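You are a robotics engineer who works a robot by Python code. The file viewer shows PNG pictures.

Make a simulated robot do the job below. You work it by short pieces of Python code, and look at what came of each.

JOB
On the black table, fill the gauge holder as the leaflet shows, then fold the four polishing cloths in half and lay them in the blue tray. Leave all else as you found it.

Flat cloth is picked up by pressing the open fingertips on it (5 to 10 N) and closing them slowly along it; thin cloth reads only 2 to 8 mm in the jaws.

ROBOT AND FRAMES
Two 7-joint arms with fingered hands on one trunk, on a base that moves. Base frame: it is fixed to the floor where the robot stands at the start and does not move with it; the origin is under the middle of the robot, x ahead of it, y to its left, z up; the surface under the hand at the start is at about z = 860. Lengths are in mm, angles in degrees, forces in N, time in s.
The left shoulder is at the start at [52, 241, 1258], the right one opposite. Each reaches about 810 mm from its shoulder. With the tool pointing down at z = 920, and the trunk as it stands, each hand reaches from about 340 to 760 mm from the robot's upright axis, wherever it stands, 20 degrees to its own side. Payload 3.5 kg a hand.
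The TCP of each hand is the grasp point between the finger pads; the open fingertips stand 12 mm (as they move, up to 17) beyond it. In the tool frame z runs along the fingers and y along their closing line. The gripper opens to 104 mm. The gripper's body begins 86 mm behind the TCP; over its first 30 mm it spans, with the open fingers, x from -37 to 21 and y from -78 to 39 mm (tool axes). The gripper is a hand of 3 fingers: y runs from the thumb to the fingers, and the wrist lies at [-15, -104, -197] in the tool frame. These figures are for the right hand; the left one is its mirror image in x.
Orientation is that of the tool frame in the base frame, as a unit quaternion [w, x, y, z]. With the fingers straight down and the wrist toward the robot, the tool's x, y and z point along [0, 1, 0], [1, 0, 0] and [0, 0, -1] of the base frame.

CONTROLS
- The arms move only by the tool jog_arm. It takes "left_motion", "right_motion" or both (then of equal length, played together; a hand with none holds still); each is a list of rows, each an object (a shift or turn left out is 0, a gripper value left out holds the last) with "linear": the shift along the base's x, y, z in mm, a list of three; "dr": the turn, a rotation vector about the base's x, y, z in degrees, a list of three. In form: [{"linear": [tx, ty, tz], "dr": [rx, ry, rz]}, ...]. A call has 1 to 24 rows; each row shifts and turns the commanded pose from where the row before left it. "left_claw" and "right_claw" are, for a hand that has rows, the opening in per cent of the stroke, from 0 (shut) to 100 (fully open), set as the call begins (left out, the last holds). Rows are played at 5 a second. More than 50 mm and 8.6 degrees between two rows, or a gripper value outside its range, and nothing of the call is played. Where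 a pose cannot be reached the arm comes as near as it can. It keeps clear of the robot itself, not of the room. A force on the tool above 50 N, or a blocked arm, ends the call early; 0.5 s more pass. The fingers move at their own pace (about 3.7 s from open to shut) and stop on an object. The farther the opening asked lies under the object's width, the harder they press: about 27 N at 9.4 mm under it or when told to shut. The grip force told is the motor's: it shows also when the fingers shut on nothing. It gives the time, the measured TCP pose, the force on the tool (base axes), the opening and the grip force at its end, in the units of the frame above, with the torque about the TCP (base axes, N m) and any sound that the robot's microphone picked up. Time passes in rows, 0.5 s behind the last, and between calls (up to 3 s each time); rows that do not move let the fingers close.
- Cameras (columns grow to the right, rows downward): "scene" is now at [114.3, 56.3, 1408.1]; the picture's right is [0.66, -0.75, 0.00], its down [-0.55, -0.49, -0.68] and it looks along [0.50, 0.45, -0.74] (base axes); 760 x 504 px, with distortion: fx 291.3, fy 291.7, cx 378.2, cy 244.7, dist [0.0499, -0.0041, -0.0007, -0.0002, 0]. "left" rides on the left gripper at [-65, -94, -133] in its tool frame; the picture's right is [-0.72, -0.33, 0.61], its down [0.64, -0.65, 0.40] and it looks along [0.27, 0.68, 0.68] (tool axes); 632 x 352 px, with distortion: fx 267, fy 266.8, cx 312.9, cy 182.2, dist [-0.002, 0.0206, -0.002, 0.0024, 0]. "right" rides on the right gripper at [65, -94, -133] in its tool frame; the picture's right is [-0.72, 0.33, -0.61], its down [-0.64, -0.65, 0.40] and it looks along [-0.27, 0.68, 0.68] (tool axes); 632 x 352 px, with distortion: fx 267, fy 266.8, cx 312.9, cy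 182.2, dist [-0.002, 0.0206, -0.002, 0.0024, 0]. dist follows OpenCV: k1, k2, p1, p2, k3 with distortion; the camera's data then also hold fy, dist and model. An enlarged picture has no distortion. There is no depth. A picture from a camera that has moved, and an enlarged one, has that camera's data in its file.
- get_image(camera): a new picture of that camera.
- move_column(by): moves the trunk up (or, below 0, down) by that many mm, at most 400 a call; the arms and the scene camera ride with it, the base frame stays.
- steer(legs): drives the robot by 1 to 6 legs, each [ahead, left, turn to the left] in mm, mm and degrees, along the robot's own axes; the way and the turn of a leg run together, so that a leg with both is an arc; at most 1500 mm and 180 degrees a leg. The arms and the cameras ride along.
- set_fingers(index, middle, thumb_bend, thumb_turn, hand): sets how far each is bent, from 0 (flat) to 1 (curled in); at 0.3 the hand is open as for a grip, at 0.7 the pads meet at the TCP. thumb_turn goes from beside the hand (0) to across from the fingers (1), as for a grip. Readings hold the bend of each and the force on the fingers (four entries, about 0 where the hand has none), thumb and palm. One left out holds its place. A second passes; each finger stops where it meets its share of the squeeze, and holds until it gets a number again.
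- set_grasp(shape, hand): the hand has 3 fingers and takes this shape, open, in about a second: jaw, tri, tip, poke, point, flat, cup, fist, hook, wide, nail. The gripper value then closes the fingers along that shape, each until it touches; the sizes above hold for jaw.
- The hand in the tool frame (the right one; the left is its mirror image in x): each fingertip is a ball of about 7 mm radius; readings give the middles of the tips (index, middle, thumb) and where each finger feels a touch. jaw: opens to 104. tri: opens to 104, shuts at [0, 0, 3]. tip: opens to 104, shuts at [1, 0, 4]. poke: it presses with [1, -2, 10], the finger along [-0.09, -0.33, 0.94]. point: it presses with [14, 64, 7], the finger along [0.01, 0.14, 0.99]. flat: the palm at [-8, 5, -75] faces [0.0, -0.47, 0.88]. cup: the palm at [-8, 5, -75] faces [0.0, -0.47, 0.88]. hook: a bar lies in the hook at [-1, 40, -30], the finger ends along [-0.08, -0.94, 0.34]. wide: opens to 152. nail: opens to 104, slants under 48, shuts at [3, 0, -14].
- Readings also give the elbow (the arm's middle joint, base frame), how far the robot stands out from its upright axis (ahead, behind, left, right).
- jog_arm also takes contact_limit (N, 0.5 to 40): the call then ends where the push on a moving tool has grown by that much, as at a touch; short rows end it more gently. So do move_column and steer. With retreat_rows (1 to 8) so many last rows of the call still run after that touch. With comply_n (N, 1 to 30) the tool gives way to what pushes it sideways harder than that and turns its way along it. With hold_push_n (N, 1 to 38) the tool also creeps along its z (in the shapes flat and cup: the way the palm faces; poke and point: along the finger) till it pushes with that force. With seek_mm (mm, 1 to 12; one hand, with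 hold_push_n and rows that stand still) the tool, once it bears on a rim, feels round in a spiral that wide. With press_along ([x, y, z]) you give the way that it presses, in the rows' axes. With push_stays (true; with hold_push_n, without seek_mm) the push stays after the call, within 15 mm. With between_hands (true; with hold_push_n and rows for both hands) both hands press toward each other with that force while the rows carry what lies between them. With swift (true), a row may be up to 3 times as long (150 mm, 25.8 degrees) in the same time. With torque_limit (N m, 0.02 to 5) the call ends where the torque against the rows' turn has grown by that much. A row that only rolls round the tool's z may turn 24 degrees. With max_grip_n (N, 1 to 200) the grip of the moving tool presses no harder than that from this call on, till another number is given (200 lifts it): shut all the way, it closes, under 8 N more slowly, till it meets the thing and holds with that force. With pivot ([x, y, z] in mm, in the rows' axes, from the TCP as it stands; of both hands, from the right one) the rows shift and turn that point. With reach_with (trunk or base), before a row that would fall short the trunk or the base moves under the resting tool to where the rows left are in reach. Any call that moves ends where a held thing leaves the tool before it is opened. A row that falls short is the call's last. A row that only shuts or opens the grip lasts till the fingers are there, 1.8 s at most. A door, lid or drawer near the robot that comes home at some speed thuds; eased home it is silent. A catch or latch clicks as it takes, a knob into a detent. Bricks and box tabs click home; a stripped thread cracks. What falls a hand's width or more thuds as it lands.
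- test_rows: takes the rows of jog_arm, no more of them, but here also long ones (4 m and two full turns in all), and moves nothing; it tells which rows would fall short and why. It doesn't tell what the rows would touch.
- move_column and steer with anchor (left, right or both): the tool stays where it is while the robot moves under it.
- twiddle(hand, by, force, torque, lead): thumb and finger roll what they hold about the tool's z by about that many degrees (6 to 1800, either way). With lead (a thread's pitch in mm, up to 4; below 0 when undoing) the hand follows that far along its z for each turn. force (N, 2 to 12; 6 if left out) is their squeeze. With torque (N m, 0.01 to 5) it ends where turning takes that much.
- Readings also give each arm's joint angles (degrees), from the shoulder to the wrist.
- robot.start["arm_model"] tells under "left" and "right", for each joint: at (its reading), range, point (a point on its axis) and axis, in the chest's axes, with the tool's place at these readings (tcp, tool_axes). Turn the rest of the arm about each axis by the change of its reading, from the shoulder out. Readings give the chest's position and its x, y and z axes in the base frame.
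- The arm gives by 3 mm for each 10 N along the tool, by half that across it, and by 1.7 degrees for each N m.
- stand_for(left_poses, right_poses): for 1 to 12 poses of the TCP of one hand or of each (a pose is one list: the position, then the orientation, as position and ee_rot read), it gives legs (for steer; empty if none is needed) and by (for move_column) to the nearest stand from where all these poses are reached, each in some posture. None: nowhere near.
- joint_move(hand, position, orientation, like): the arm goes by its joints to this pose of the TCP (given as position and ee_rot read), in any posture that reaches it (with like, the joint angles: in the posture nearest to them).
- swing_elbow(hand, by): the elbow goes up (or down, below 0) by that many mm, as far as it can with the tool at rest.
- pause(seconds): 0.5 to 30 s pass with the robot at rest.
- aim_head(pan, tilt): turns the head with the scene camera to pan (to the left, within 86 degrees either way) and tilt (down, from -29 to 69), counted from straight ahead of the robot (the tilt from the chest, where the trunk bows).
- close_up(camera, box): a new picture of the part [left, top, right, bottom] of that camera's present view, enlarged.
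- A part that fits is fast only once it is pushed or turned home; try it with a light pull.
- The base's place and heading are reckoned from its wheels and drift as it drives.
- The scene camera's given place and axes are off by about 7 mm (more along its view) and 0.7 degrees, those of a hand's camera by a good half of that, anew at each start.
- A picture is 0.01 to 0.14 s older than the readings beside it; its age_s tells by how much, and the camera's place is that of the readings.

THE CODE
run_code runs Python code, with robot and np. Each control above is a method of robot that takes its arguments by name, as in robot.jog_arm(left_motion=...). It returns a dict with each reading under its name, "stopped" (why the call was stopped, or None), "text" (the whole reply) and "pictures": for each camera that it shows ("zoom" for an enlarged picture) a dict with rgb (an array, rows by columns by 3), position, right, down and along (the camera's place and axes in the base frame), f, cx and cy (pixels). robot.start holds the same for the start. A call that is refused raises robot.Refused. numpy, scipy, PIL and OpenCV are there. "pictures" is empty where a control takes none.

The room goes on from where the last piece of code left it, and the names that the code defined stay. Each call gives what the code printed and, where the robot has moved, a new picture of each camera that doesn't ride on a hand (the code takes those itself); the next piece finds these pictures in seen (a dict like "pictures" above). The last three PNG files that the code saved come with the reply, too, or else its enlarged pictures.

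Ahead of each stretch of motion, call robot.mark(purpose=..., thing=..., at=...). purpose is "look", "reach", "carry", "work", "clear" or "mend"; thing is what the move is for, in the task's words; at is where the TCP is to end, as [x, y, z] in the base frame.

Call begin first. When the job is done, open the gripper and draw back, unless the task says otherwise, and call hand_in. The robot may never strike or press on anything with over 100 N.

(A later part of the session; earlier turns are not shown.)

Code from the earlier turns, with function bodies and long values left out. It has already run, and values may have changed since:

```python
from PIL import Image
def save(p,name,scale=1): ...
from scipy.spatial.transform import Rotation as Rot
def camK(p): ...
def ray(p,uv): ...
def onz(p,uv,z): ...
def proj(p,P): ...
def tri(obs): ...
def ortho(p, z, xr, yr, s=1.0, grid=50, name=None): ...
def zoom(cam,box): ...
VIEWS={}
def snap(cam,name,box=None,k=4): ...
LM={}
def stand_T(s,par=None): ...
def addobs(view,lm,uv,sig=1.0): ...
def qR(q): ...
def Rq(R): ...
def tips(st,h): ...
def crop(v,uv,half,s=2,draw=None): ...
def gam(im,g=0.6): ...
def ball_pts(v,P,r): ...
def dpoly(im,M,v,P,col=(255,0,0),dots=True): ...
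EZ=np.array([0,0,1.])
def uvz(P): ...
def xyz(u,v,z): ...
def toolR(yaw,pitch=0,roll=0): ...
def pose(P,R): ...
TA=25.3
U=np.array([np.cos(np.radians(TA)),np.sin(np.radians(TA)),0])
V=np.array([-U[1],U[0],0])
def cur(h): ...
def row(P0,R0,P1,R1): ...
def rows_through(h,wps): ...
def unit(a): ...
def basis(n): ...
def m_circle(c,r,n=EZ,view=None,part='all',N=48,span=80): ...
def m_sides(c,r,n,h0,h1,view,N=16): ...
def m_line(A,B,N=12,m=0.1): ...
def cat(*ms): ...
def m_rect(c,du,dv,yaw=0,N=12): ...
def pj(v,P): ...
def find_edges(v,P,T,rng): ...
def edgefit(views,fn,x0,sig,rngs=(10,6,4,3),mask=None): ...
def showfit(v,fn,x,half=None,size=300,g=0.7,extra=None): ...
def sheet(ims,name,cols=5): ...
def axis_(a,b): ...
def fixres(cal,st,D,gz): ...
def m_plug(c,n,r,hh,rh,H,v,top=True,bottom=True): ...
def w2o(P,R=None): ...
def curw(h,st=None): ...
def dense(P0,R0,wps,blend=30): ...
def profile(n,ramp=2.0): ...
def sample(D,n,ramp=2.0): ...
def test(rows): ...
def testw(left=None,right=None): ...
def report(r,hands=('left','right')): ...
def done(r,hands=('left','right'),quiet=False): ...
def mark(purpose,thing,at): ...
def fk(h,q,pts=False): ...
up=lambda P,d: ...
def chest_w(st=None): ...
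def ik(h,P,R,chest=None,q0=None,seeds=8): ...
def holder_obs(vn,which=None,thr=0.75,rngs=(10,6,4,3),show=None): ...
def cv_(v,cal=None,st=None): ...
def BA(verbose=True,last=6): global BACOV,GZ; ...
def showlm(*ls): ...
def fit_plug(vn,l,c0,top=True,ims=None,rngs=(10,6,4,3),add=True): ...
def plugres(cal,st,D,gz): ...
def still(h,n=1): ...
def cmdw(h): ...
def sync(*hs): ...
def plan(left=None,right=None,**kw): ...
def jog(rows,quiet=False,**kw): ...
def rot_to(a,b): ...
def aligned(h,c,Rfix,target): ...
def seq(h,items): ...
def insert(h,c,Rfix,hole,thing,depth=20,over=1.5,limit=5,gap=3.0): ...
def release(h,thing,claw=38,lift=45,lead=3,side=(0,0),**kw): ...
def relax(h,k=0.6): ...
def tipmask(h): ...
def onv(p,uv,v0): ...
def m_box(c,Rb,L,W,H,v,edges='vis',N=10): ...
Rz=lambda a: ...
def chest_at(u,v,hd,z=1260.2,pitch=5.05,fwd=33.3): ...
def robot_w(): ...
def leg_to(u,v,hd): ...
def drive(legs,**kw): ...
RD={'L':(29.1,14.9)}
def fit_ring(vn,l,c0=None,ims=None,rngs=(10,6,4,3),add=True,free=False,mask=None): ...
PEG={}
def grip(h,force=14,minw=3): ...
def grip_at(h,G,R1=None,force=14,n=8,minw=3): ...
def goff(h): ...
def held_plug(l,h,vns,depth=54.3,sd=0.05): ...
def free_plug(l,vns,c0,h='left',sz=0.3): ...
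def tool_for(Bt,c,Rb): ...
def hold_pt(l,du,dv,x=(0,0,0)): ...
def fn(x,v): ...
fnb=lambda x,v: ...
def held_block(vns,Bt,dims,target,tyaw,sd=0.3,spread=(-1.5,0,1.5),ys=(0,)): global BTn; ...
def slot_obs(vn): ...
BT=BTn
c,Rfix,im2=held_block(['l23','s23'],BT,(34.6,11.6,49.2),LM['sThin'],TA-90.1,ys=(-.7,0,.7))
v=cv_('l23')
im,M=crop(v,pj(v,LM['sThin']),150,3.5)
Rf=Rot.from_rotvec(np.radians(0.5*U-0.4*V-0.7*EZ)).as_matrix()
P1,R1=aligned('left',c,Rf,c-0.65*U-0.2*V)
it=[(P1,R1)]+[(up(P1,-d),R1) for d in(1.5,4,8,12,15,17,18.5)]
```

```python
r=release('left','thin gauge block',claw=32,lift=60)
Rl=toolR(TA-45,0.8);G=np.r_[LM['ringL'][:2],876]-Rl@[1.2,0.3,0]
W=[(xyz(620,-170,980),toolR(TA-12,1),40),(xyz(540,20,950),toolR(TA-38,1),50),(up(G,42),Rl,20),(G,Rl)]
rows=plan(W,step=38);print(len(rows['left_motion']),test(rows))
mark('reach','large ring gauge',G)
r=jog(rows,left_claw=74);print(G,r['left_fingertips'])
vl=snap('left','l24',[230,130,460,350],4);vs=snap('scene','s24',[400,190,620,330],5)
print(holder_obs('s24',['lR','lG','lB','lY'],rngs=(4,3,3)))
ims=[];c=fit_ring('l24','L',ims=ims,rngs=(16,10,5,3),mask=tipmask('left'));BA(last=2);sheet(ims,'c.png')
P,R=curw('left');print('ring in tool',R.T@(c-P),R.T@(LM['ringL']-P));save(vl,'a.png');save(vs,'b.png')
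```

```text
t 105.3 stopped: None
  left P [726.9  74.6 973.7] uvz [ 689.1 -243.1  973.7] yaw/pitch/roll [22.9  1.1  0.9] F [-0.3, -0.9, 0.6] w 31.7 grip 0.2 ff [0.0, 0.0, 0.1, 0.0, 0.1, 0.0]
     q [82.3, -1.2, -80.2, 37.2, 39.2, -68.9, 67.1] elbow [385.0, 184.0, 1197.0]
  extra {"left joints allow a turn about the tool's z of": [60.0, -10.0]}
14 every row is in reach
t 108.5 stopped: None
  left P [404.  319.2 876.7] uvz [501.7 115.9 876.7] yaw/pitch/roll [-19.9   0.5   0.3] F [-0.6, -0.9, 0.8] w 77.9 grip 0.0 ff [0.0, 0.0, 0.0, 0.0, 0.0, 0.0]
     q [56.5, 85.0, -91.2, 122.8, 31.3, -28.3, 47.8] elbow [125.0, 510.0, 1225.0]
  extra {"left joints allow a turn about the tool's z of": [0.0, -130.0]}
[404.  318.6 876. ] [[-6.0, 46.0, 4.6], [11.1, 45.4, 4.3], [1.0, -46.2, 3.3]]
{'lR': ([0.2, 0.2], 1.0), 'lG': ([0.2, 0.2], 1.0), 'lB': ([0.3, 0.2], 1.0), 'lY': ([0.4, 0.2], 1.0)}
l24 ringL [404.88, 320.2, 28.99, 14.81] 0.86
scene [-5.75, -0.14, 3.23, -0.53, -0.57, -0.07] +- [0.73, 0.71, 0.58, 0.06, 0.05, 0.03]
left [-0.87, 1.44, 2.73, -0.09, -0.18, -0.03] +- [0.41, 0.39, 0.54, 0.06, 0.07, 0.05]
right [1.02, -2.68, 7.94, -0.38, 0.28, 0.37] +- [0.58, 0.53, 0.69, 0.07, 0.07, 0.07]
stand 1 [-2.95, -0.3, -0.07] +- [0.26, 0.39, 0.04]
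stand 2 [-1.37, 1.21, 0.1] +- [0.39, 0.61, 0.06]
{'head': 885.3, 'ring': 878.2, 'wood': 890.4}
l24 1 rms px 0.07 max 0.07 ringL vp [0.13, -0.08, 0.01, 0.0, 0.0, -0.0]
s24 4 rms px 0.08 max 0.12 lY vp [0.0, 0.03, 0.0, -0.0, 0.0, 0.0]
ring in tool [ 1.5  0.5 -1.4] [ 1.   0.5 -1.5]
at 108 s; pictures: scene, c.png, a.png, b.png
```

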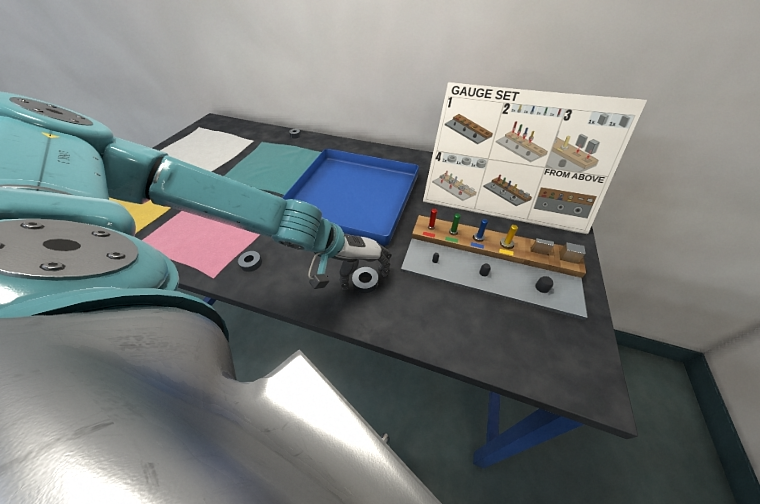

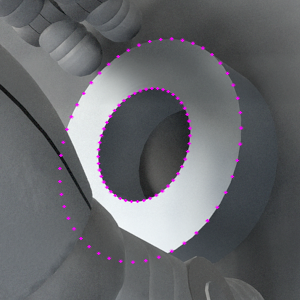

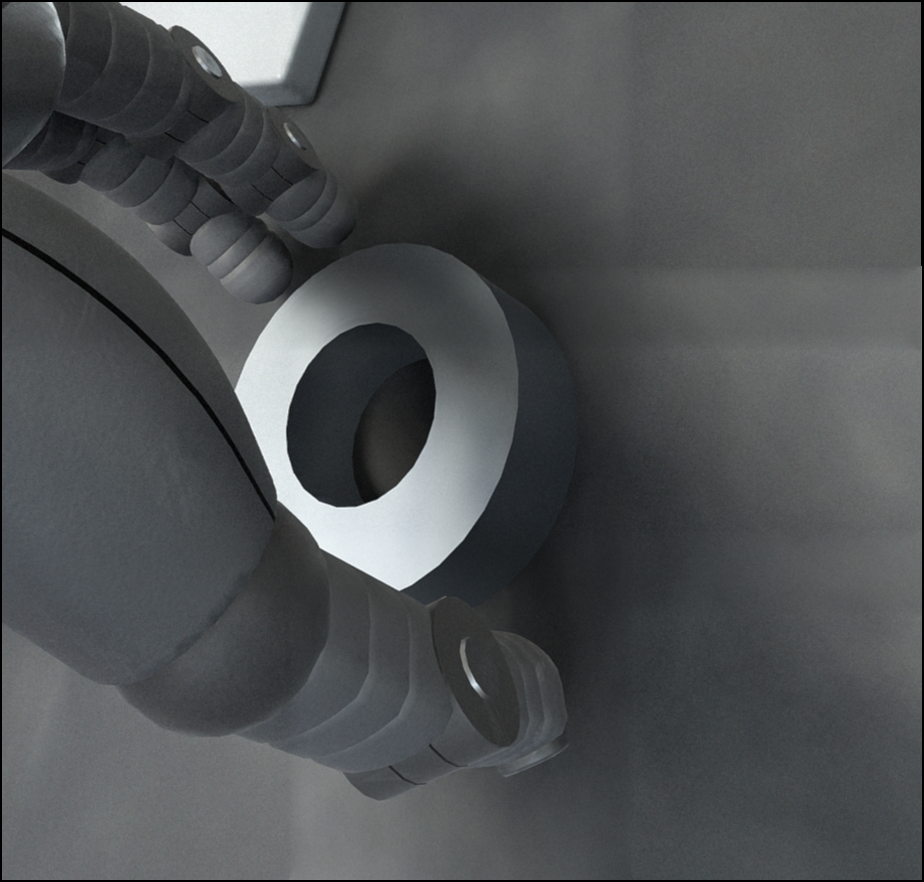

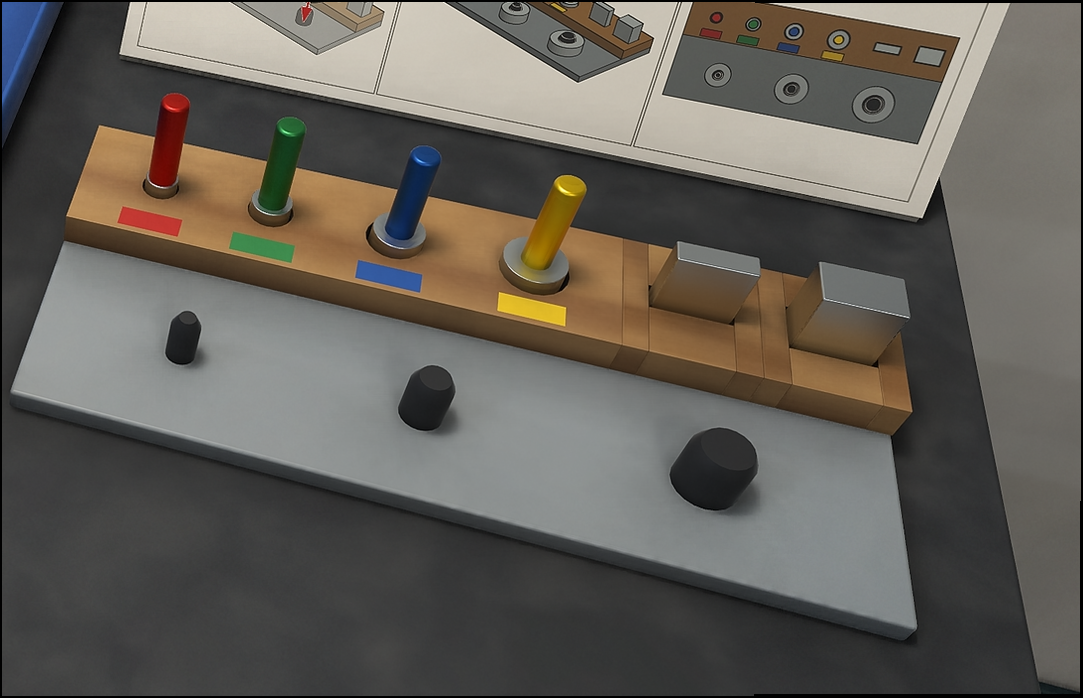

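```python
ZT=860.6
def m_peg(b,l,v):
    r_={'S':6.92,'M':9.9,'L':13.85}[l];return cat(m_circle(b,r_,EZ,v,'near',span=80),m_sides(b,r_,EZ,2,18,v,8),m_circle(up(b,26),r_-2.8,EZ,v,'far',span=40))
for l in 'SML':
    x,inl,E=edgefit([cv_(n) for n in('s5','s6','s24')],lambda x,v:m_peg(x,l,v),PEG[l][:3],[3,3,3],rngs=(6,4,3));PEG[l]=x;print(l,x.round(2).tolist(),uvz(x),inl)
r=grip_at('left',curw('left')[0]+[0,0,-1.2],force=18,n=7,minw=40);print(r['left_fingertips'])
def held_ring(l,vns,Bt=None,sd=0.3):
    P,R=curw('left');vs_=[cv_(n) for n in vns];mk=tipmask('left');best=None
    c0=P+R@Bt[0];n0=R@Bt[1]
    def geo(x): return c0+x[:3],unit(n0+np.radians(x[3])*U+np.radians(x[4])*V)
    def fn(x,v):
        c,n=geo(x);return cat(m_circle(c,RD[l][0],n),m_circle(c,RD[l][1],n),m_circle(c-n*17.8,RD[l][0],n,v,'near',span=70))
    for a in(-1,0,1):
        for b in(-1,0,1):
            x,inl,E=edgefit(vs_,fn,[a,b,0,0,0],[1.5,1.5,sd,2,2],rngs=(10,6,4,3),mask=mk)
            if best is None or inl>best[1]: best=(x,inl)
    x,inl=best;c,n=geo(x);print(x.round(2).tolist(),round(inl,2),'tilt',np.degrees([n@U,n@V]),'to peg',uvz(PEG[l]-(c-n*17.8)).round(2).tolist())
    sheet([showfit(v,fn,x,size=600,extra=m_peg(PEG[l],l,v)[0]) for v in vs_],'a.png')
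    return c-n*17.8,n,(R.T@(c-P),R.T@n)
P,R=curw('left');RT=(R.T@(np.r_[c[:2],878.3]-P),R.T@EZ)
vl=snap('left','l25',[230,130,460,350],4);_,_,RT=held_ring('L',['l25'],RT,0.1)
def ring_pose(l,RT,yaw,zbot):
    R2=toolR(TA+yaw);R2=rot_to(R2@RT[1],EZ)@R2;return np.r_[PEG[l][:2],zbot+17.8]-R2@RT[0],R2
H,R2=ring_pose('L',RT,-68,903);P,R=cmdw('left')
rows=plan([(up(P,48),R,25),(xyz(545,-80,940),toolR(TA-58),60),(up(H,22),R2,18),(H,R2)],step=38);print(len(rows['left_motion']),test(rows))
mark('carry','large ring gauge',up(H,-30))
r=jog(rows);print(H)
vl=snap('left','l26',[230,100,520,350],4);vs=snap('scene','s26',[440,200,620,330],5)
print(holder_obs('s26',['lB','lY'],rngs=(4,3,3)))
c,n,RT=held_ring('L',['l26','s26'],RT);save(vl,'b.png',0.8)
```

```text
S [553.17, 236.9, 871.84] [601.4 -22.2 871.8] 1.0
M [599.29, 136.94, 871.99] [ 600.3 -132.3  872. ] 1.0
L [649.68, 27.87, 872.11] [ 599.3 -252.5  872.1] 0.9947916666666666
t 110.3 stopped: None
  left P [403.9 319.  875.6] uvz [501.5 115.8 875.6] yaw/pitch/roll [-19.9   0.5   0.3] F [-0.1, -0.5, 0.9] w 49.7 grip 18.6 ff [9.9, 4.7, 0.0, 0.0, 14.1, 0.0]
     q [56.3, 84.9, -91.2, 122.6, 31.0, -28.3, 48.1] elbow [125.0, 510.0, 1225.0]
  extra {'left_mean force': [-0.25, -0.59, 0.89], 'left_touch': [[-4.8, 27.4, 3.9], [9.5, 26.6, 4.7], [-1.1, -28.7, 2.2]], 'right_mean force': [0.09, 0.17, -0.19], "left joints allow a turn about the tool's z of": [0.0, -130.0]}
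[[-6.4, 32.1, 3.6], [11.8, 30.9, 5.2], [-0.8, -33.7, 2.5]]
[-0.55, -0.47, 0.07, -0.04, 0.11] 0.78 tilt [-0.   0.1] to peg [97.08, -368.69, 11.54]
14 every row is in reach
t 113.5 stopped: None
  left P [649.3  27.  918.2] uvz [ 598.6 -253.1  918.2] yaw/pitch/roll [-43.1   0.1   0.3] F [-0.6, -0.8, -1.8] w 47.7 grip 18.4 ff [11.0, 6.3, 0.2, 0.1, 17.5, 0.1]
     q [76.9, 17.2, -86.3, 62.9, 73.4, -43.6, 2.6] elbow [371.0, 280.0, 1168.0]
  extra {'left_touch': [[-6.5, 27.5, 4.3], [10.2, 26.0, 4.1], [-0.8, -28.8, 2.1]], "left joints allow a turn about the tool's z of": [30.0, -100.0]}
[649.   27.4 918. ]
{'lB': ([0.3, 0.3], 1.0), 'lY': ([0.3, 0.3], 1.0)}
[-0.47, -0.12, 0.71, 0.8, -0.24] 0.71 tilt [ 1.  -0.5] to peg [0.68, 0.29, -31.77]
at 114 s; pictures: scene, a.png, b.png
```

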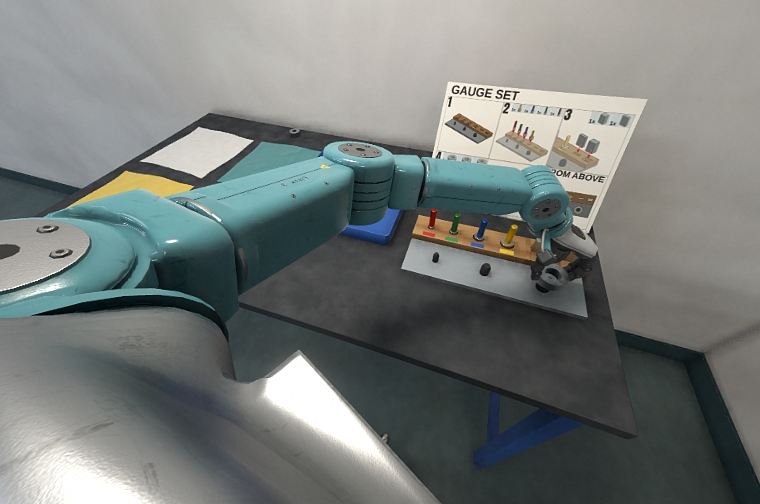

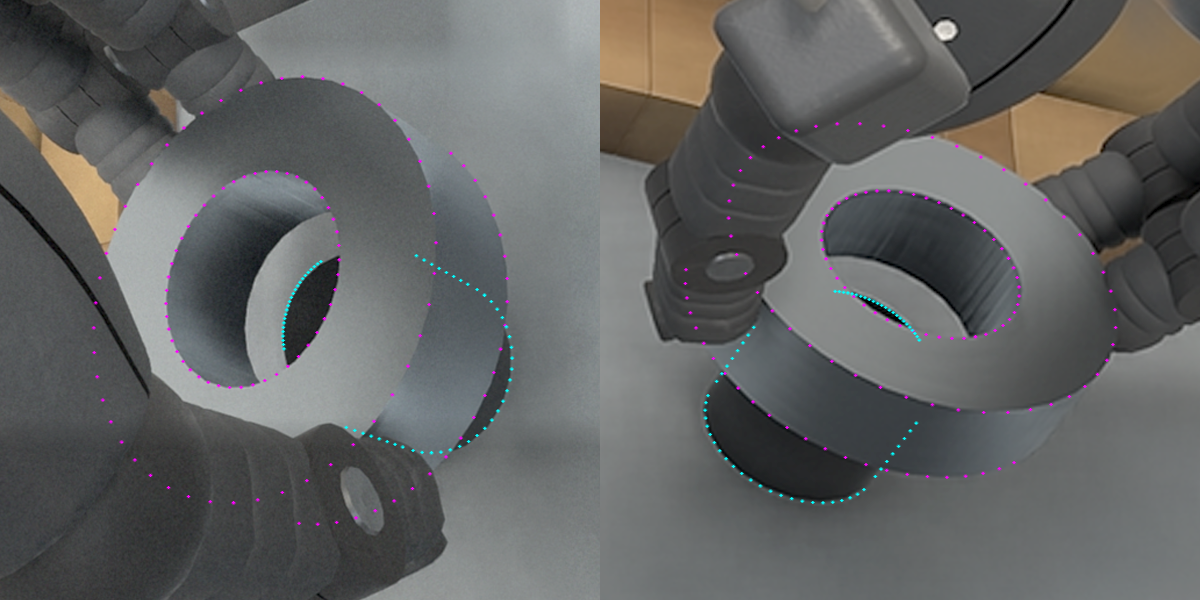

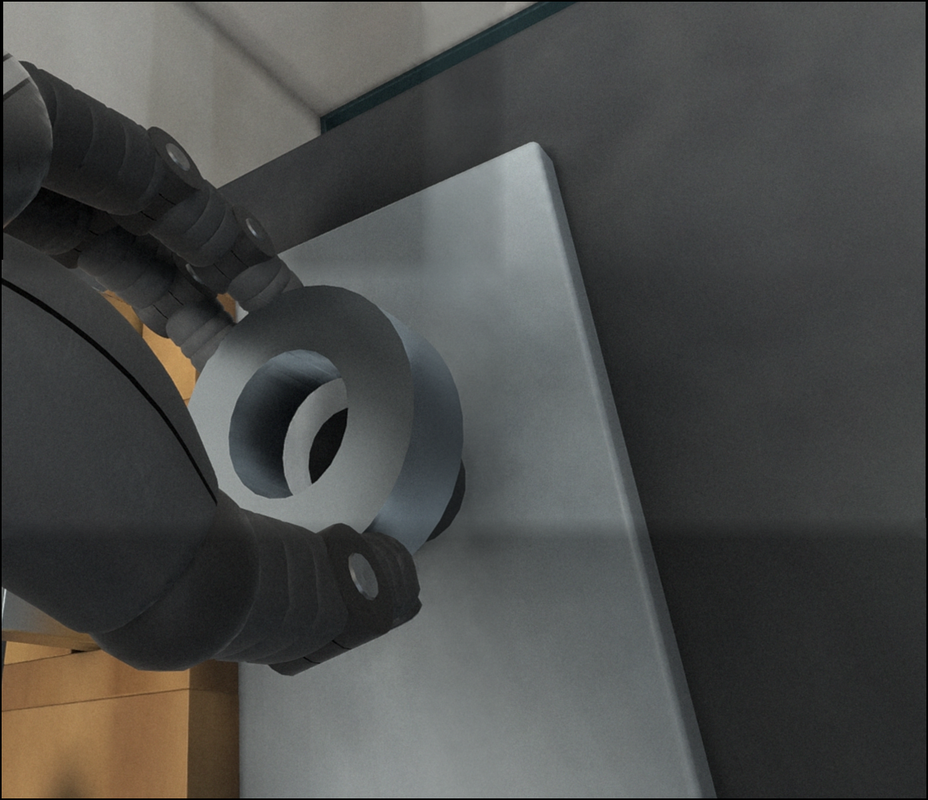

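```python
r=insert('left',c,rot_to(n,EZ),up(PEG['L'],24),'large ring gauge',depth=24,over=1.5,limit=6)
a=zoom('left',[230,130,460,330])
```

```text
expected end z 886.4297781734197
t 116.0 stopped: None
  left P [649.8  27.5 887.3] uvz [ 599.2 -252.9  887.3] yaw/pitch/roll [-43.1   0.9   1.1] F [0.8, -0.1, 2.9] w 47.9 grip 17.8 ff [11.6, 8.1, 0.0, 0.0, 18.2, 0.0]
     q [73.6, 16.0, -86.5, 59.7, 71.5, -39.6, 1.0] elbow [366.0, 273.0, 1151.0]
  extra {'left_touch': [[-5.0, 25.8, 4.1], [9.5, 26.1, 3.1], [-1.9, -28.9, 3.3]], "left joints allow a turn about the tool's z of": [30.0, -100.0]}
at 116 s; pictures: scene, 580_zoom.png
```

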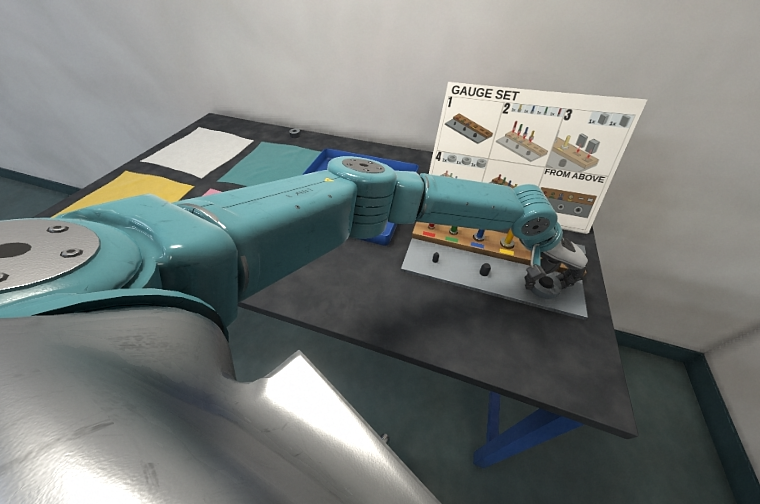

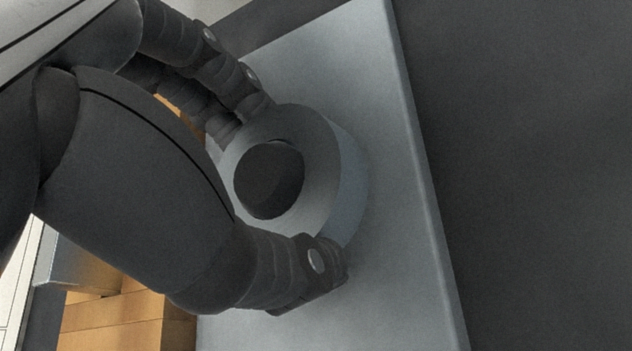

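```python
r=release('left','large ring gauge',claw=65,lift=50)
Rl=toolR(TA-2,0.8);G=np.r_[LM['ringM'][:2],875.5]-Rl@[1.0,0.0,0]
W=[(xyz(550,-120,955),toolR(TA-58,1),50),(xyz(520,200,945),toolR(TA-25,1),80),(up(G,42),Rl,20),(G,Rl)]
rows=plan(W,step=44);print(len(rows['left_motion']),test(rows))
mark('reach','medium ring gauge',G)
r=jog(rows,left_claw=64);print(G,r['left_fingertips'])
vl=snap('left','l27',[230,130,460,350],4)
ims=[];c=fit_ring('l27','M',ims=ims,rngs=(16,10,5,3),mask=tipmask('left'));BA(False);sheet(ims,'c.png')
P,R=curw('left');print('ring in tool',R.T@(c-P),R.T@(LM['ringM']-P));save(vl,'a.png',0.7)
```

```text
t 119.1 stopped: None
  left P [650.2  27.5 937.8] uvz [ 599.6 -253.   937.8] yaw/pitch/roll [-43.1   1.    1.1] F [0.5, -0.6, -0.6] w 67.7 grip 0.0 ff [0.0, 0.0, 0.1, 0.0, 0.1, 0.1]
     q [77.8, 18.7, -84.6, 66.3, 71.1, -45.4, 4.6] elbow [370.0, 287.0, 1174.0]
  extra {"left joints allow a turn about the tool's z of": [40.0, -100.0]}
18 every row is in reach
t 123.2 stopped: None
  left P [258.  554.2 875.7] uvz [470.1 390.8 875.7] yaw/pitch/roll [23.1  0.6 -0. ] F [0.3, -0.3, 0.4] w 67.7 grip 0.1 ff [0.0, 0.1, 0.0, 0.1, 0.0, 0.0]
     q [78.9, 117.0, -122.3, 112.4, 21.0, -14.9, 71.3] elbow [-32.0, 488.0, 1276.0]
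  extra {"left joints allow a turn about the tool's z of": [310.0, -130.0]}
[257.8 553.9 875.5] [[-5.2, 41.8, 4.2], [10.7, 39.1, 4.3], [-0.6, -42.8, 2.4]]
l27 ringM [256.9, 554.0, 23.96, 10.81] 0.86
ring in tool [ 0.2 -1.3 -2.5] [ 0.4 -0.8 -2.5]
at 123 s; pictures: scene, c.png, a.png
```

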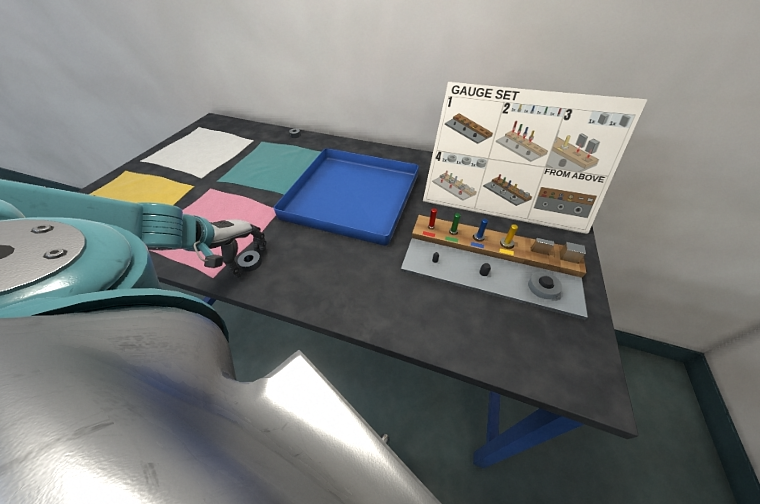

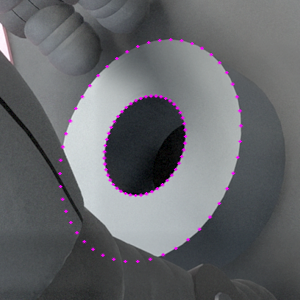

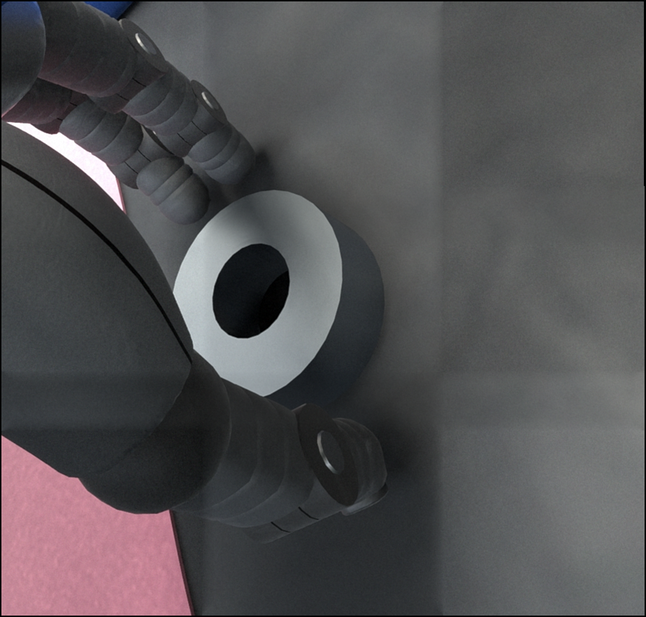

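```python
r=grip('left',16,minw=30);print(r['left_fingertips'])
P,R=curw('left');RT=(R.T@(np.r_[c[:2],878.3]-P),R.T@EZ)
vl=snap('left','l28',[230,130,460,350],4);_,_,RT=held_ring('M',['l28'],RT,0.1)
H,R2=ring_pose('M',RT,-68,903);P,R=cmdw('left')
rows=plan([(up(P,50),R,25),(xyz(525,150,945),toolR(TA-35),80),(xyz(560,-50,945),toolR(TA-62),40),(up(H,24),R2,18),(H,R2)],step=42);print(len(rows['left_motion']),test(rows))
mark('carry','medium ring gauge',up(H,-30))
r=jog(rows);print(H)
vl=snap('left','l29',[230,100,520,350],4);vs=snap('scene','s29',[420,200,600,330],5)
c,n,RT=held_ring('M',['l29','s29'],RT);save(vl,'b.png',0.6)
```

```text
t 125.1 stopped: None
  left P [258.3 553.8 875.4] uvz [470.2 390.3 875.4] yaw/pitch/roll [23.1  0.6 -0. ] F [0.5, -0.4, 1.3] w 40.0 grip 15.8 ff [9.2, 5.7, 0.0, 0.0, 15.3, 0.1]
     q [79.0, 117.0, -122.3, 112.5, 21.0, -15.0, 71.3] elbow [-32.0, 488.0, 1275.0]
  extra {'left_mean force': [0.67, 0.02, 0.75], 'left_touch': [[-4.0, 22.1, 3.5], [10.5, 22.2, 3.7], [0.3, -23.9, 3.6]], 'right_mean force': [-0.59, 0.62, 0.25], "left joints allow a turn about the tool's z of": [310.0, -130.0]}
[[-6.5, 24.8, 4.2], [12.0, 25.9, 2.8], [0.0, -29.0, 3.1]]
[-0.76, 0.77, 0.8, 0.23, 0.36] 0.78 tilt [0.2 0.4] to peg [131.73, -524.29, 10.69]
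17 every row is in reach
t 129.0 stopped: None
  left P [599.9 134.1 917.6] uvz [ 599.6 -135.1  917.6] yaw/pitch/roll [-43.    0.5   0.4] F [0.0, -0.5, -0.9] w 39.8 grip 16.3 ff [9.0, 5.8, 0.1, 0.1, 15.1, 0.0]
     q [70.3, 39.3, -79.7, 85.2, 70.4, -45.3, 1.3] elbow [316.0, 386.0, 1158.0]
  extra {'left_touch': [[-3.9, 20.6, 4.3], [10.4, 22.1, 3.2], [-0.5, -24.5, 3.7]], "left joints allow a turn about the tool's z of": [70.0, -150.0]}
[599.3 134.6 917.1]
[1.58, -0.15, -0.95, -0.07, 0.63] 0.68 tilt [-0.   0.4] to peg [-1.63, 1.62, -30.58]
at 129 s; pictures: scene, a.png, b.png
```

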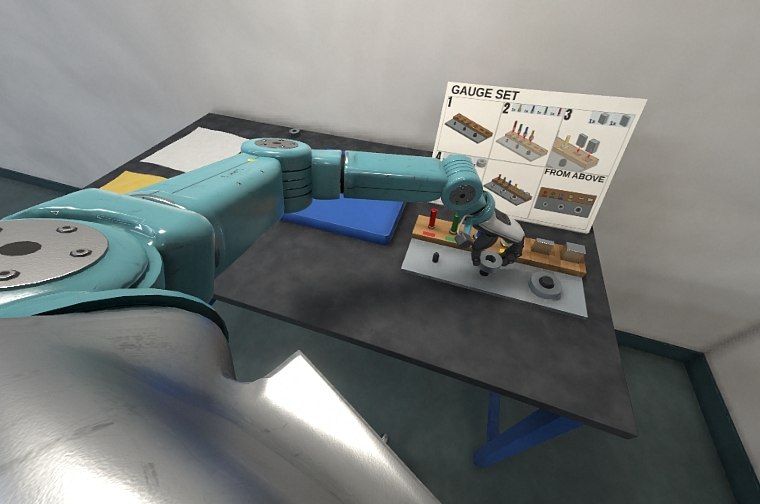

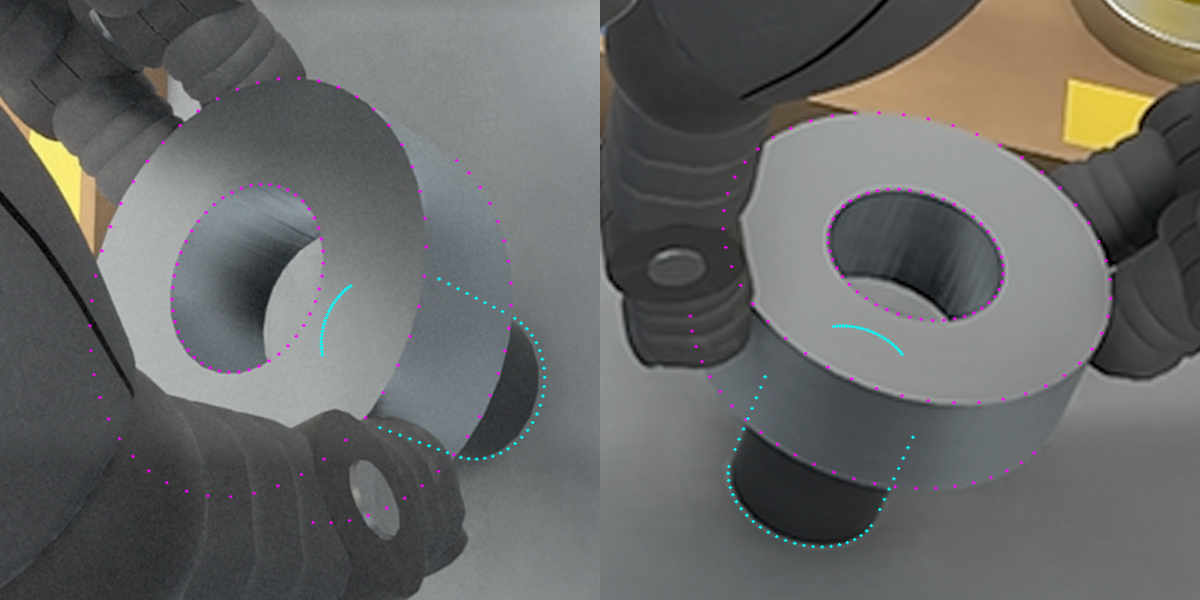

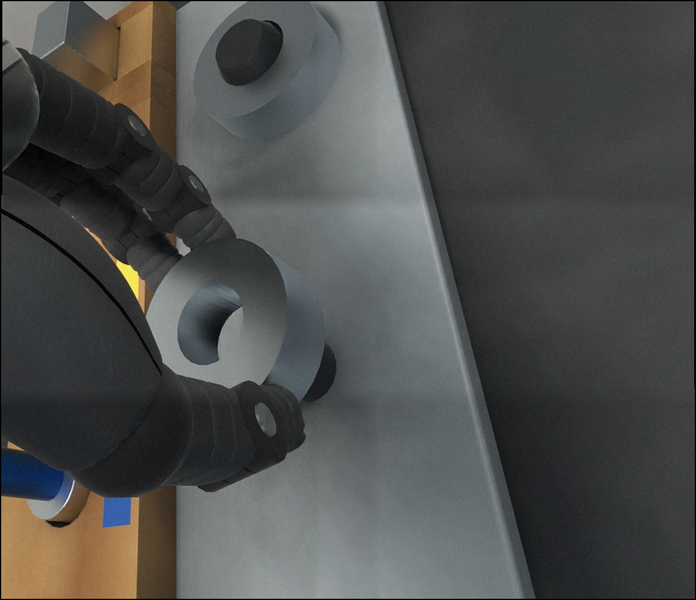

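```python
r=insert('left',c,rot_to(n,EZ),up(PEG['M'],24),'medium ring gauge',depth=24,over=1.5,limit=6)
a=zoom('left',[230,130,460,330])
T=[('rS',xyz(1044,590,875.5),10),('rS up',xyz(1044,590,940),10),('peg',xyz(601,-22,887),-70),('peg up',xyz(601,-22,945),-70)]
for st in((235,230,-40),(230,270,-38),(240,300,-35),(225,250,-45)):
    ch=chest_at(*st);print(st)
    for nm,P,y in T: print('  ',nm,*ik('left',P,toolR(y+TA),ch,seeds=3))
```

```text
expected end z 887.0130489128366
t 131.7 stopped: None
  left P [598.  135.1 887. ] uvz [ 598.4 -133.4  887. ] yaw/pitch/roll [-43.    0.3   0.4] F [-0.4, -0.4, 1.7] w 39.1 grip 16.0 ff [9.3, 6.0, 0.0, 0.1, 15.4, 0.0]
     q [67.3, 38.0, -80.2, 82.1, 69.2, -42.3, -0.4] elbow [314.0, 380.0, 1144.0]
  extra {'left_touch': [[-4.2, 20.7, 3.2], [9.4, 21.0, 4.2], [1.1, -25.4, 3.1]], "left joints allow a turn about the tool's z of": [60.0, -150.0]}
(235, 230, -40)
   rS 0.0 22.2 [ 37.5  58.3   2.4  24.2  47.3 -43.1  -4. ] [ 397.2  748.6 1140.8]
   rS up 0.0 40.2 [ 26.4  67.5  -1.6  42.2  54.9 -51.4   9.4] [ 364.2  779.2 1160.9]
   peg 0.0 33.1 [ 49.1  29.5 -70.6 110.9  25.9 -70.   44.9] [ 450.5  597.8 1066.7]
   peg up 0.0 27.2 [ 65.3  32.4 -79.9 116.8  35.5 -72.3  54.3] [ 490.6  600.7 1128.9]
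(230, 270, -38)
   rS 0.0 29.9 [ 40.1  57.1 -13.3  31.9  48.2 -43.8  10. ] [ 369.5  782.3 1135.6]
   rS up 0.0 44.3 [ 35.3  63.7 -10.1  46.3  48.2 -54.   17. ] [ 348.   806.3 1153.5]
   peg 0.0 44.4 [ 57.   21.7 -76.6  99.6  29.6 -65.8  45.5] [ 443.4  597.3 1084.5]
   peg up 0.0 38.7 [ 69.2  23.6 -81.9 105.3  38.3 -69.   51.8] [ 472.5  600.5 1136.6]
(240, 300, -35)
   rS 0.0 39.8 [ 39.8  54.  -16.4  41.8  41.1 -47.8  20.8] [ 347.8  816.1 1123.1]
   rS up 0.0 51.2 [ 39.9  61.4 -18.9  53.2  44.9 -56.5  25.8] [ 333.5  840.1 1148.7]
   peg 0.0 35.2 [ 60.2  12.2 -79.2  89.9  31.1 -63.8  44.3] [ 434.   595.5 1090.8]
   peg up 0.0 36.9 [ 70.9  13.9 -83.   95.7  39.4 -67.4  49.6] [ 460.1  599.5 1138.8]
(225, 250, -45)
   rS 0.0 26.6 [ 25.6  61.2  10.   28.6  49.4 -43.6  -0.2] [ 389.1  756.2 1136.5]
   rS up 0.0 42.4 [ 12.   68.5  13.8  44.4  53.9 -52.1  10.7] [ 361.1  783.6 1158.3]
   peg 0.0 33.3 [ 47.7  32.5 -67.4 110.7  25.8 -69.9  45.7] [ 453.7  598.3 1068.3]
   peg up 0.0 27.5 [ 60.3  35.4 -72.9 116.5  34.4 -74.3  51.9] [ 486.   599.8 1115.9]
at 132 s; pictures: scene, 617_zoom.png
```

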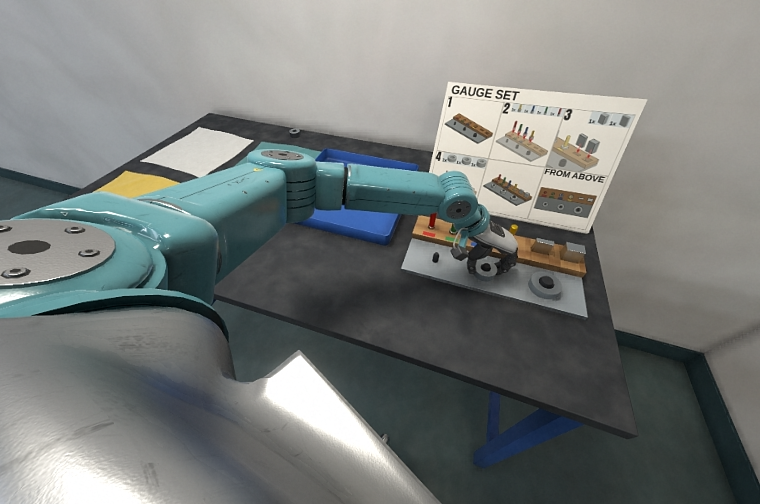

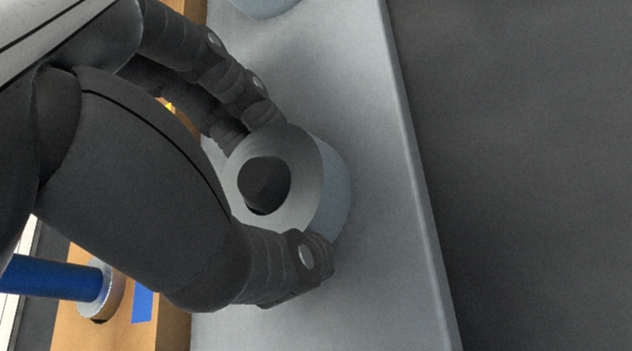

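```python
v=cv_('s6');im,M=crop(v,np.array([1240,630])/.5,130,3.5);Image.fromarray(gam(im,.5)).save('a.png');print(M)
v=cv_('s1b');print('table back edge',uvz(onz(v,np.array([[621,60],[900,103],[1270,156]])/.8,ZT)))
v=cv_('s6');print(uvz(onz(v,np.array([[10,188],[330,213],[640,236]])/.5,ZT)))
v=cv_('r1');im,M=crop(v,np.array([520,300])/.6,130,3.5);Image.fromarray(gam(im,.5)).save('b.png');print(M)
v=cv_('s16');save(v,'c.png',1.5)
```

```text
[[    3.5     0.  -8225. ]
 [    0.      3.5 -3955. ]]
table back edge [[1093.5 1006.4  860.6]
 [1089.1  678.1  860.6]
 [1091.   297.   860.6]]
[[1092.4  900.2  860.6]
 [1087.7  455.3  860.6]
 [1086.1   60.1  860.6]]
[[    3.5     0.  -2578.3]
 [    0.      3.5 -1295. ]]
at 132 s; pictures: a.png, b.png, c.png
```

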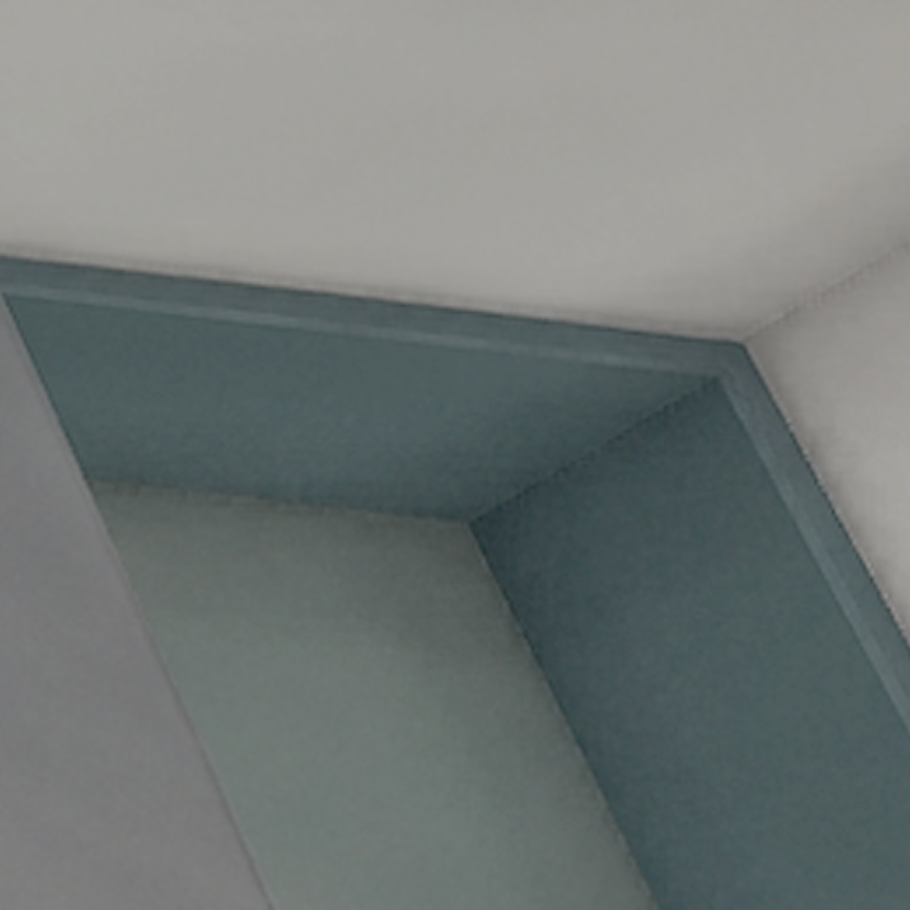

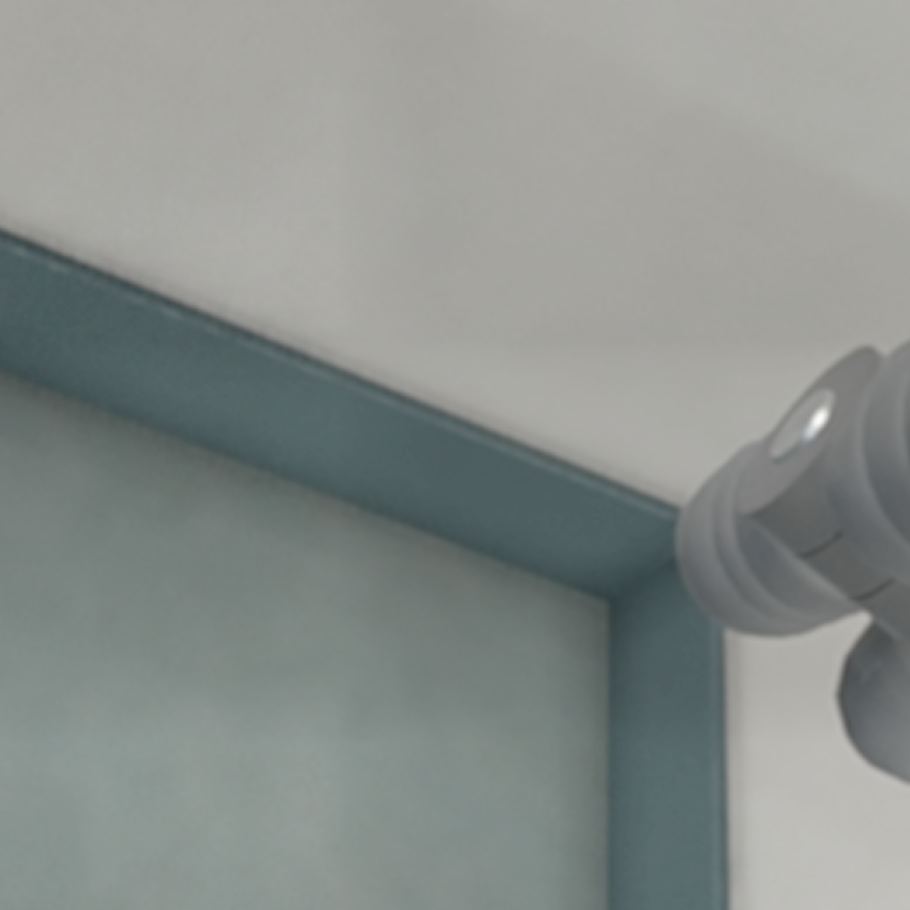

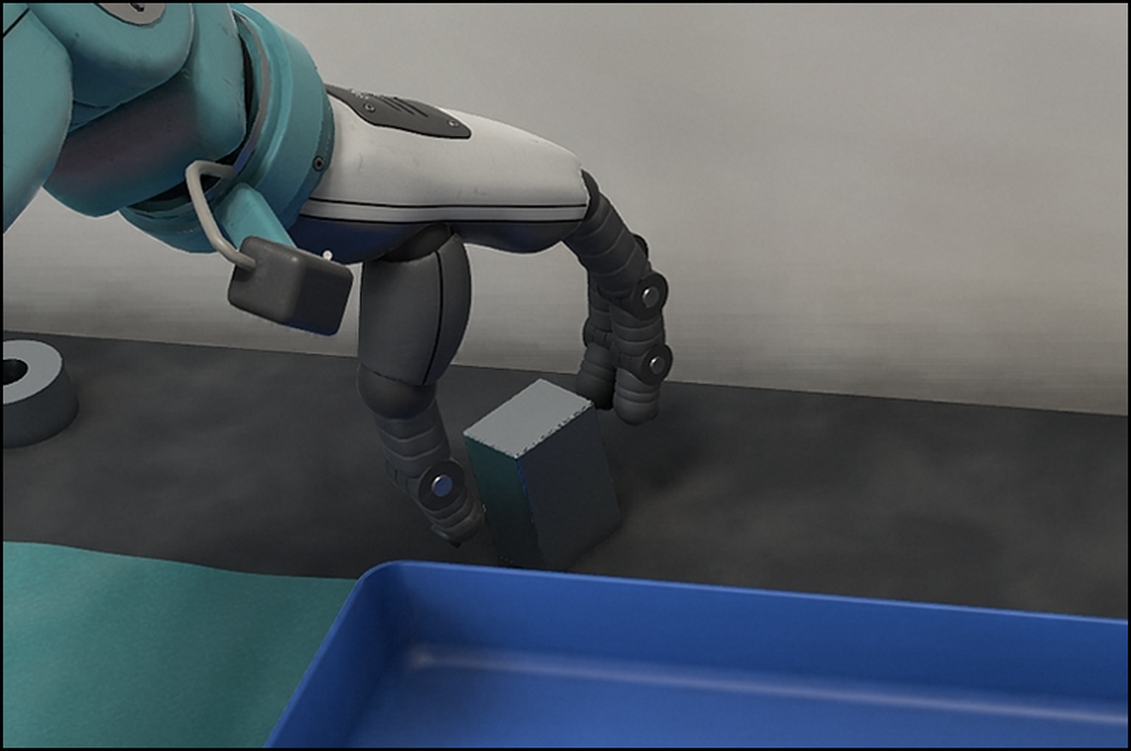

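```python
v=cv_('s6');f=lambda q:(np.array(q)+[8225,3955])/3.5
A=onz(v,f((470,521)),0);print('floor corner',uvz(A),uvz(onz(v,f((95,481)),0)),tri([(v,f((470,521))),(cv_('r1'),(np.array((610,601))+[2578.3,1295])/3.5)]))
c_,d_=ray(v,f((718,377)));t=((A-c_)[:2]@d_[0][:2])/(d_[0][:2]@d_[0][:2]);top=c_+t*d_[0];print('skirting top',uvz(top),'wall',uvz(onz(v,f((743,343)),top[2])),uvz(onz(v,f((5,256)),top[2])))
st=VIEWS['l16']['state'];Rs,ts=stand_T(1);P=Rs@np.array(st['left_position'])+ts;R=Rs@qR(st['left_ee_rot'])
for nm,q16,ql in(('pip',(651,295),None),('dip',(655,363),None),('thumb ip',(441,485),None),('thumb base',(392,385),None)):
    c_,d_=ray(cv_('s16'),np.array(q16)/1.5);c2=R.T@(c_-P);d2=R.T@d_[0];x0=-14 if nm in('pip','dip') else(-9 if nm=='thumb ip' else 0);print(nm,c2+d2*(x0-c2[0])/d2[0])
```

```text
floor corner [ 1090.3 -1181.5     0. ] [ 1089.6 -1083.1     0. ] (array([1491.6, -602.9,   -2.1]), [0.7, 0.7])
skirting top [ 1090.  -1181.7    95.1] wall [ 1101.  -1193.2    95.1] [ 1102.9 -1009.3    95.1]
pip [-14.   46.8 -34.8]
dip [-14.   41.9 -11.9]
thumb ip [ -9.  -44.5 -18.9]
thumb base [  0.  -43.8 -51.6]
at 132 s; pictures: none, as the robot has not moved
```

```python
T=[('rS',xyz(1044,590,875.5),50),('rS up',xyz(1044,590,930),50),('peg',xyz(601,-22,887),-72),('peg up',xyz(601,-22,945),-72)]
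for st in((240,300,-48),(235,320,-46),(235,300,-52)):
    ch=chest_at(*st);print(st)
    for nm,P,y in T: print('  ',nm,*ik('left',P,toolR(y+TA),ch,seeds=3))
print('table corners',uvz(onz(cv_('s1b'),np.array([[621,60],[25,455],[300,268]])/.8,ZT)))
b=zoom('scene',[0,150,240,330])
```

```text
(240, 300, -48)
   rS 0.0 46.5 [ 18.7  63.5  -5.   48.5  28.2 -66.3  73.9] [ 389.8  799.8 1132. ]
   rS up 0.0 48.1 [ 20.6  78.5 -25.3  57.3  47.7 -66.9  82.3] [ 384.7  828.5 1195.9]
   peg 0.0 40.0 [ 52.6  28.1 -70.9 104.   26.9 -68.7  47.8] [ 471.9  602.4 1077.1]
   peg up 0.0 34.2 [ 68.5  31.4 -80.9 109.8  36.8 -70.6  56.7] [ 508.5  602.7 1140.6]
(235, 320, -46)
   rS 0.0 43.6 [ 30.1  59.9 -12.9  45.6  24.4 -67.7  73.8] [ 387.6  804.3 1128. ]
   rS up 0.0 41.9 [ 30.9  69.7 -22.2  54.9  35.9 -73.1  77.8] [ 378.3  830.9 1166.7]
   peg 0.0 46.4 [ 57.7  23.4 -75.   96.6  29.9 -65.4  47.4] [ 462.1  601.5 1089.6]
   peg up 0.0 41.7 [ 69.4  25.7 -80.5 102.3  38.4 -68.7  52.9] [ 489.2  603.2 1139.8]
(235, 300, -52)
   rS 0.0 46.4 [  7.   65.1   5.9  48.4  30.1 -64.8  73.2] [ 392.7  793.4 1135.3]
   rS up 0.0 55.2 [  2.3  86.7 -22.1  57.2  60.5 -58.8  86.6] [ 397.4  819.7 1228.8]
   peg 0.0 36.3 [ 50.5  33.5 -68.7 107.7  26.4 -69.2  49.7] [ 480.5  602.9 1078.9]
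   peg up 0.0 30.5 [ 64.5  36.8 -76.5 113.5  35.4 -72.4  56.5] [ 512.8  602.3 1132.9]
table corners [[1093.5 1006.4  860.6]
 [ 455.4 1014.6  860.6]
 [ 693.  1017.3  860.6]]
at 132 s; pictures: 619_zoom.png
```

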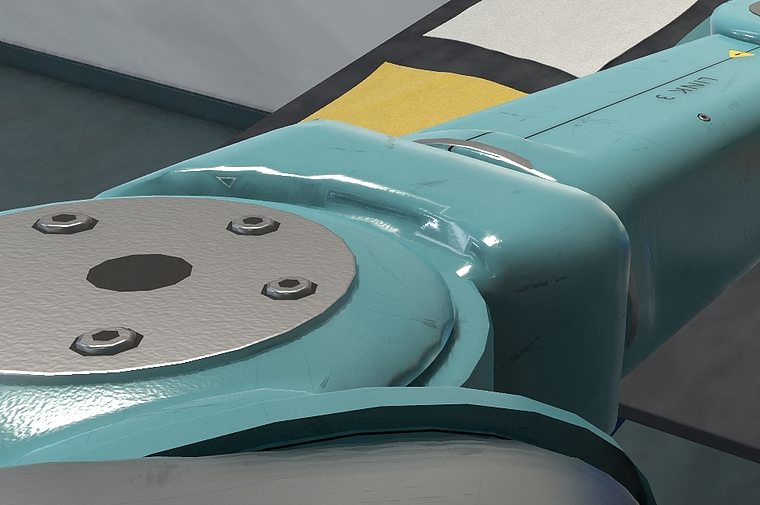

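```python
P,R=cmdw('left');Pm=curw('left')[0]
W=[(up(Pm,55),R,20),(xyz(560,0,975),toolR(TA-50,0.8),50),(xyz(569,396,985),toolR(TA+35,0.8))]
rows=plan(W,step=46,lead=3);print(len(rows['left_motion']),test(rows))
mark('clear','medium ring gauge',W[-1][0])
r=jog(rows,left_claw=54)
vs=snap('scene','s30',[400,190,620,330],5);save(vs,'b.png')
mark('reach','small ring gauge',LM['ringS'])
r=drive([leg_to(230,315,-46)])
vs=snap('scene','s31',[150,90,720,420],5);vl=snap('left','l31',None,3)
save(vs,'a.png',0.5);save(vl,'c.png',0.6)
```

```text
20 every row is in reach
t 136.9 stopped: None
  left P [345.2 601.  985.2] uvz [568.9 395.8 985.2] yaw/pitch/roll [59.8  0.4 -0.1] F [-0.3, -0.8, 0.4] w 56.0 grip 0.1 ff [0.1, 0.0, 0.0, 0.0, 0.0, 0.0]
     q [60.2, 108.7, -80.1, 113.3, 48.6, -54.0, 86.2] elbow [28.0, 504.0, 1302.0]
  extra {"left joints allow a turn about the tool's z of": [30.0, -130.0]}
t 139.8 stopped: None
  left P [587.7 859.  985.1] uvz [898.4 525.4 985.1] yaw/pitch/roll [38.1  0.5  0.1] F [-0.7, -0.8, 0.3] w 56.0 grip 0.0 ff [0.0, 0.1, 0.0, 0.0, 0.0, 0.0]
     q [60.2, 108.6, -80.0, 113.5, 48.2, -54.5, 86.7] elbow [259.0, 887.0, 1302.0]
  right P [ 400.8    9.  1030.6] uvz [ 366.2 -163.1 1030.6] yaw/pitch/roll [-20.3   0.   -0.2] F [0.3, 0.9, -0.1] w 103.7 grip 0.1 ff [0.1, 0.1, 0.0, 0.0, 0.1, 0.1]
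     q [87.7, 65.0, -88.6, 132.8, 49.0, -75.5, 73.0] elbow [90.0, -156.0, 1239.0]
robot uv [233.8 319.6   0. ] heading -45.8 chest [104.0, 374.5, 1259.9]
at 140 s; pictures: scene, b.png, a.png, c.png
```

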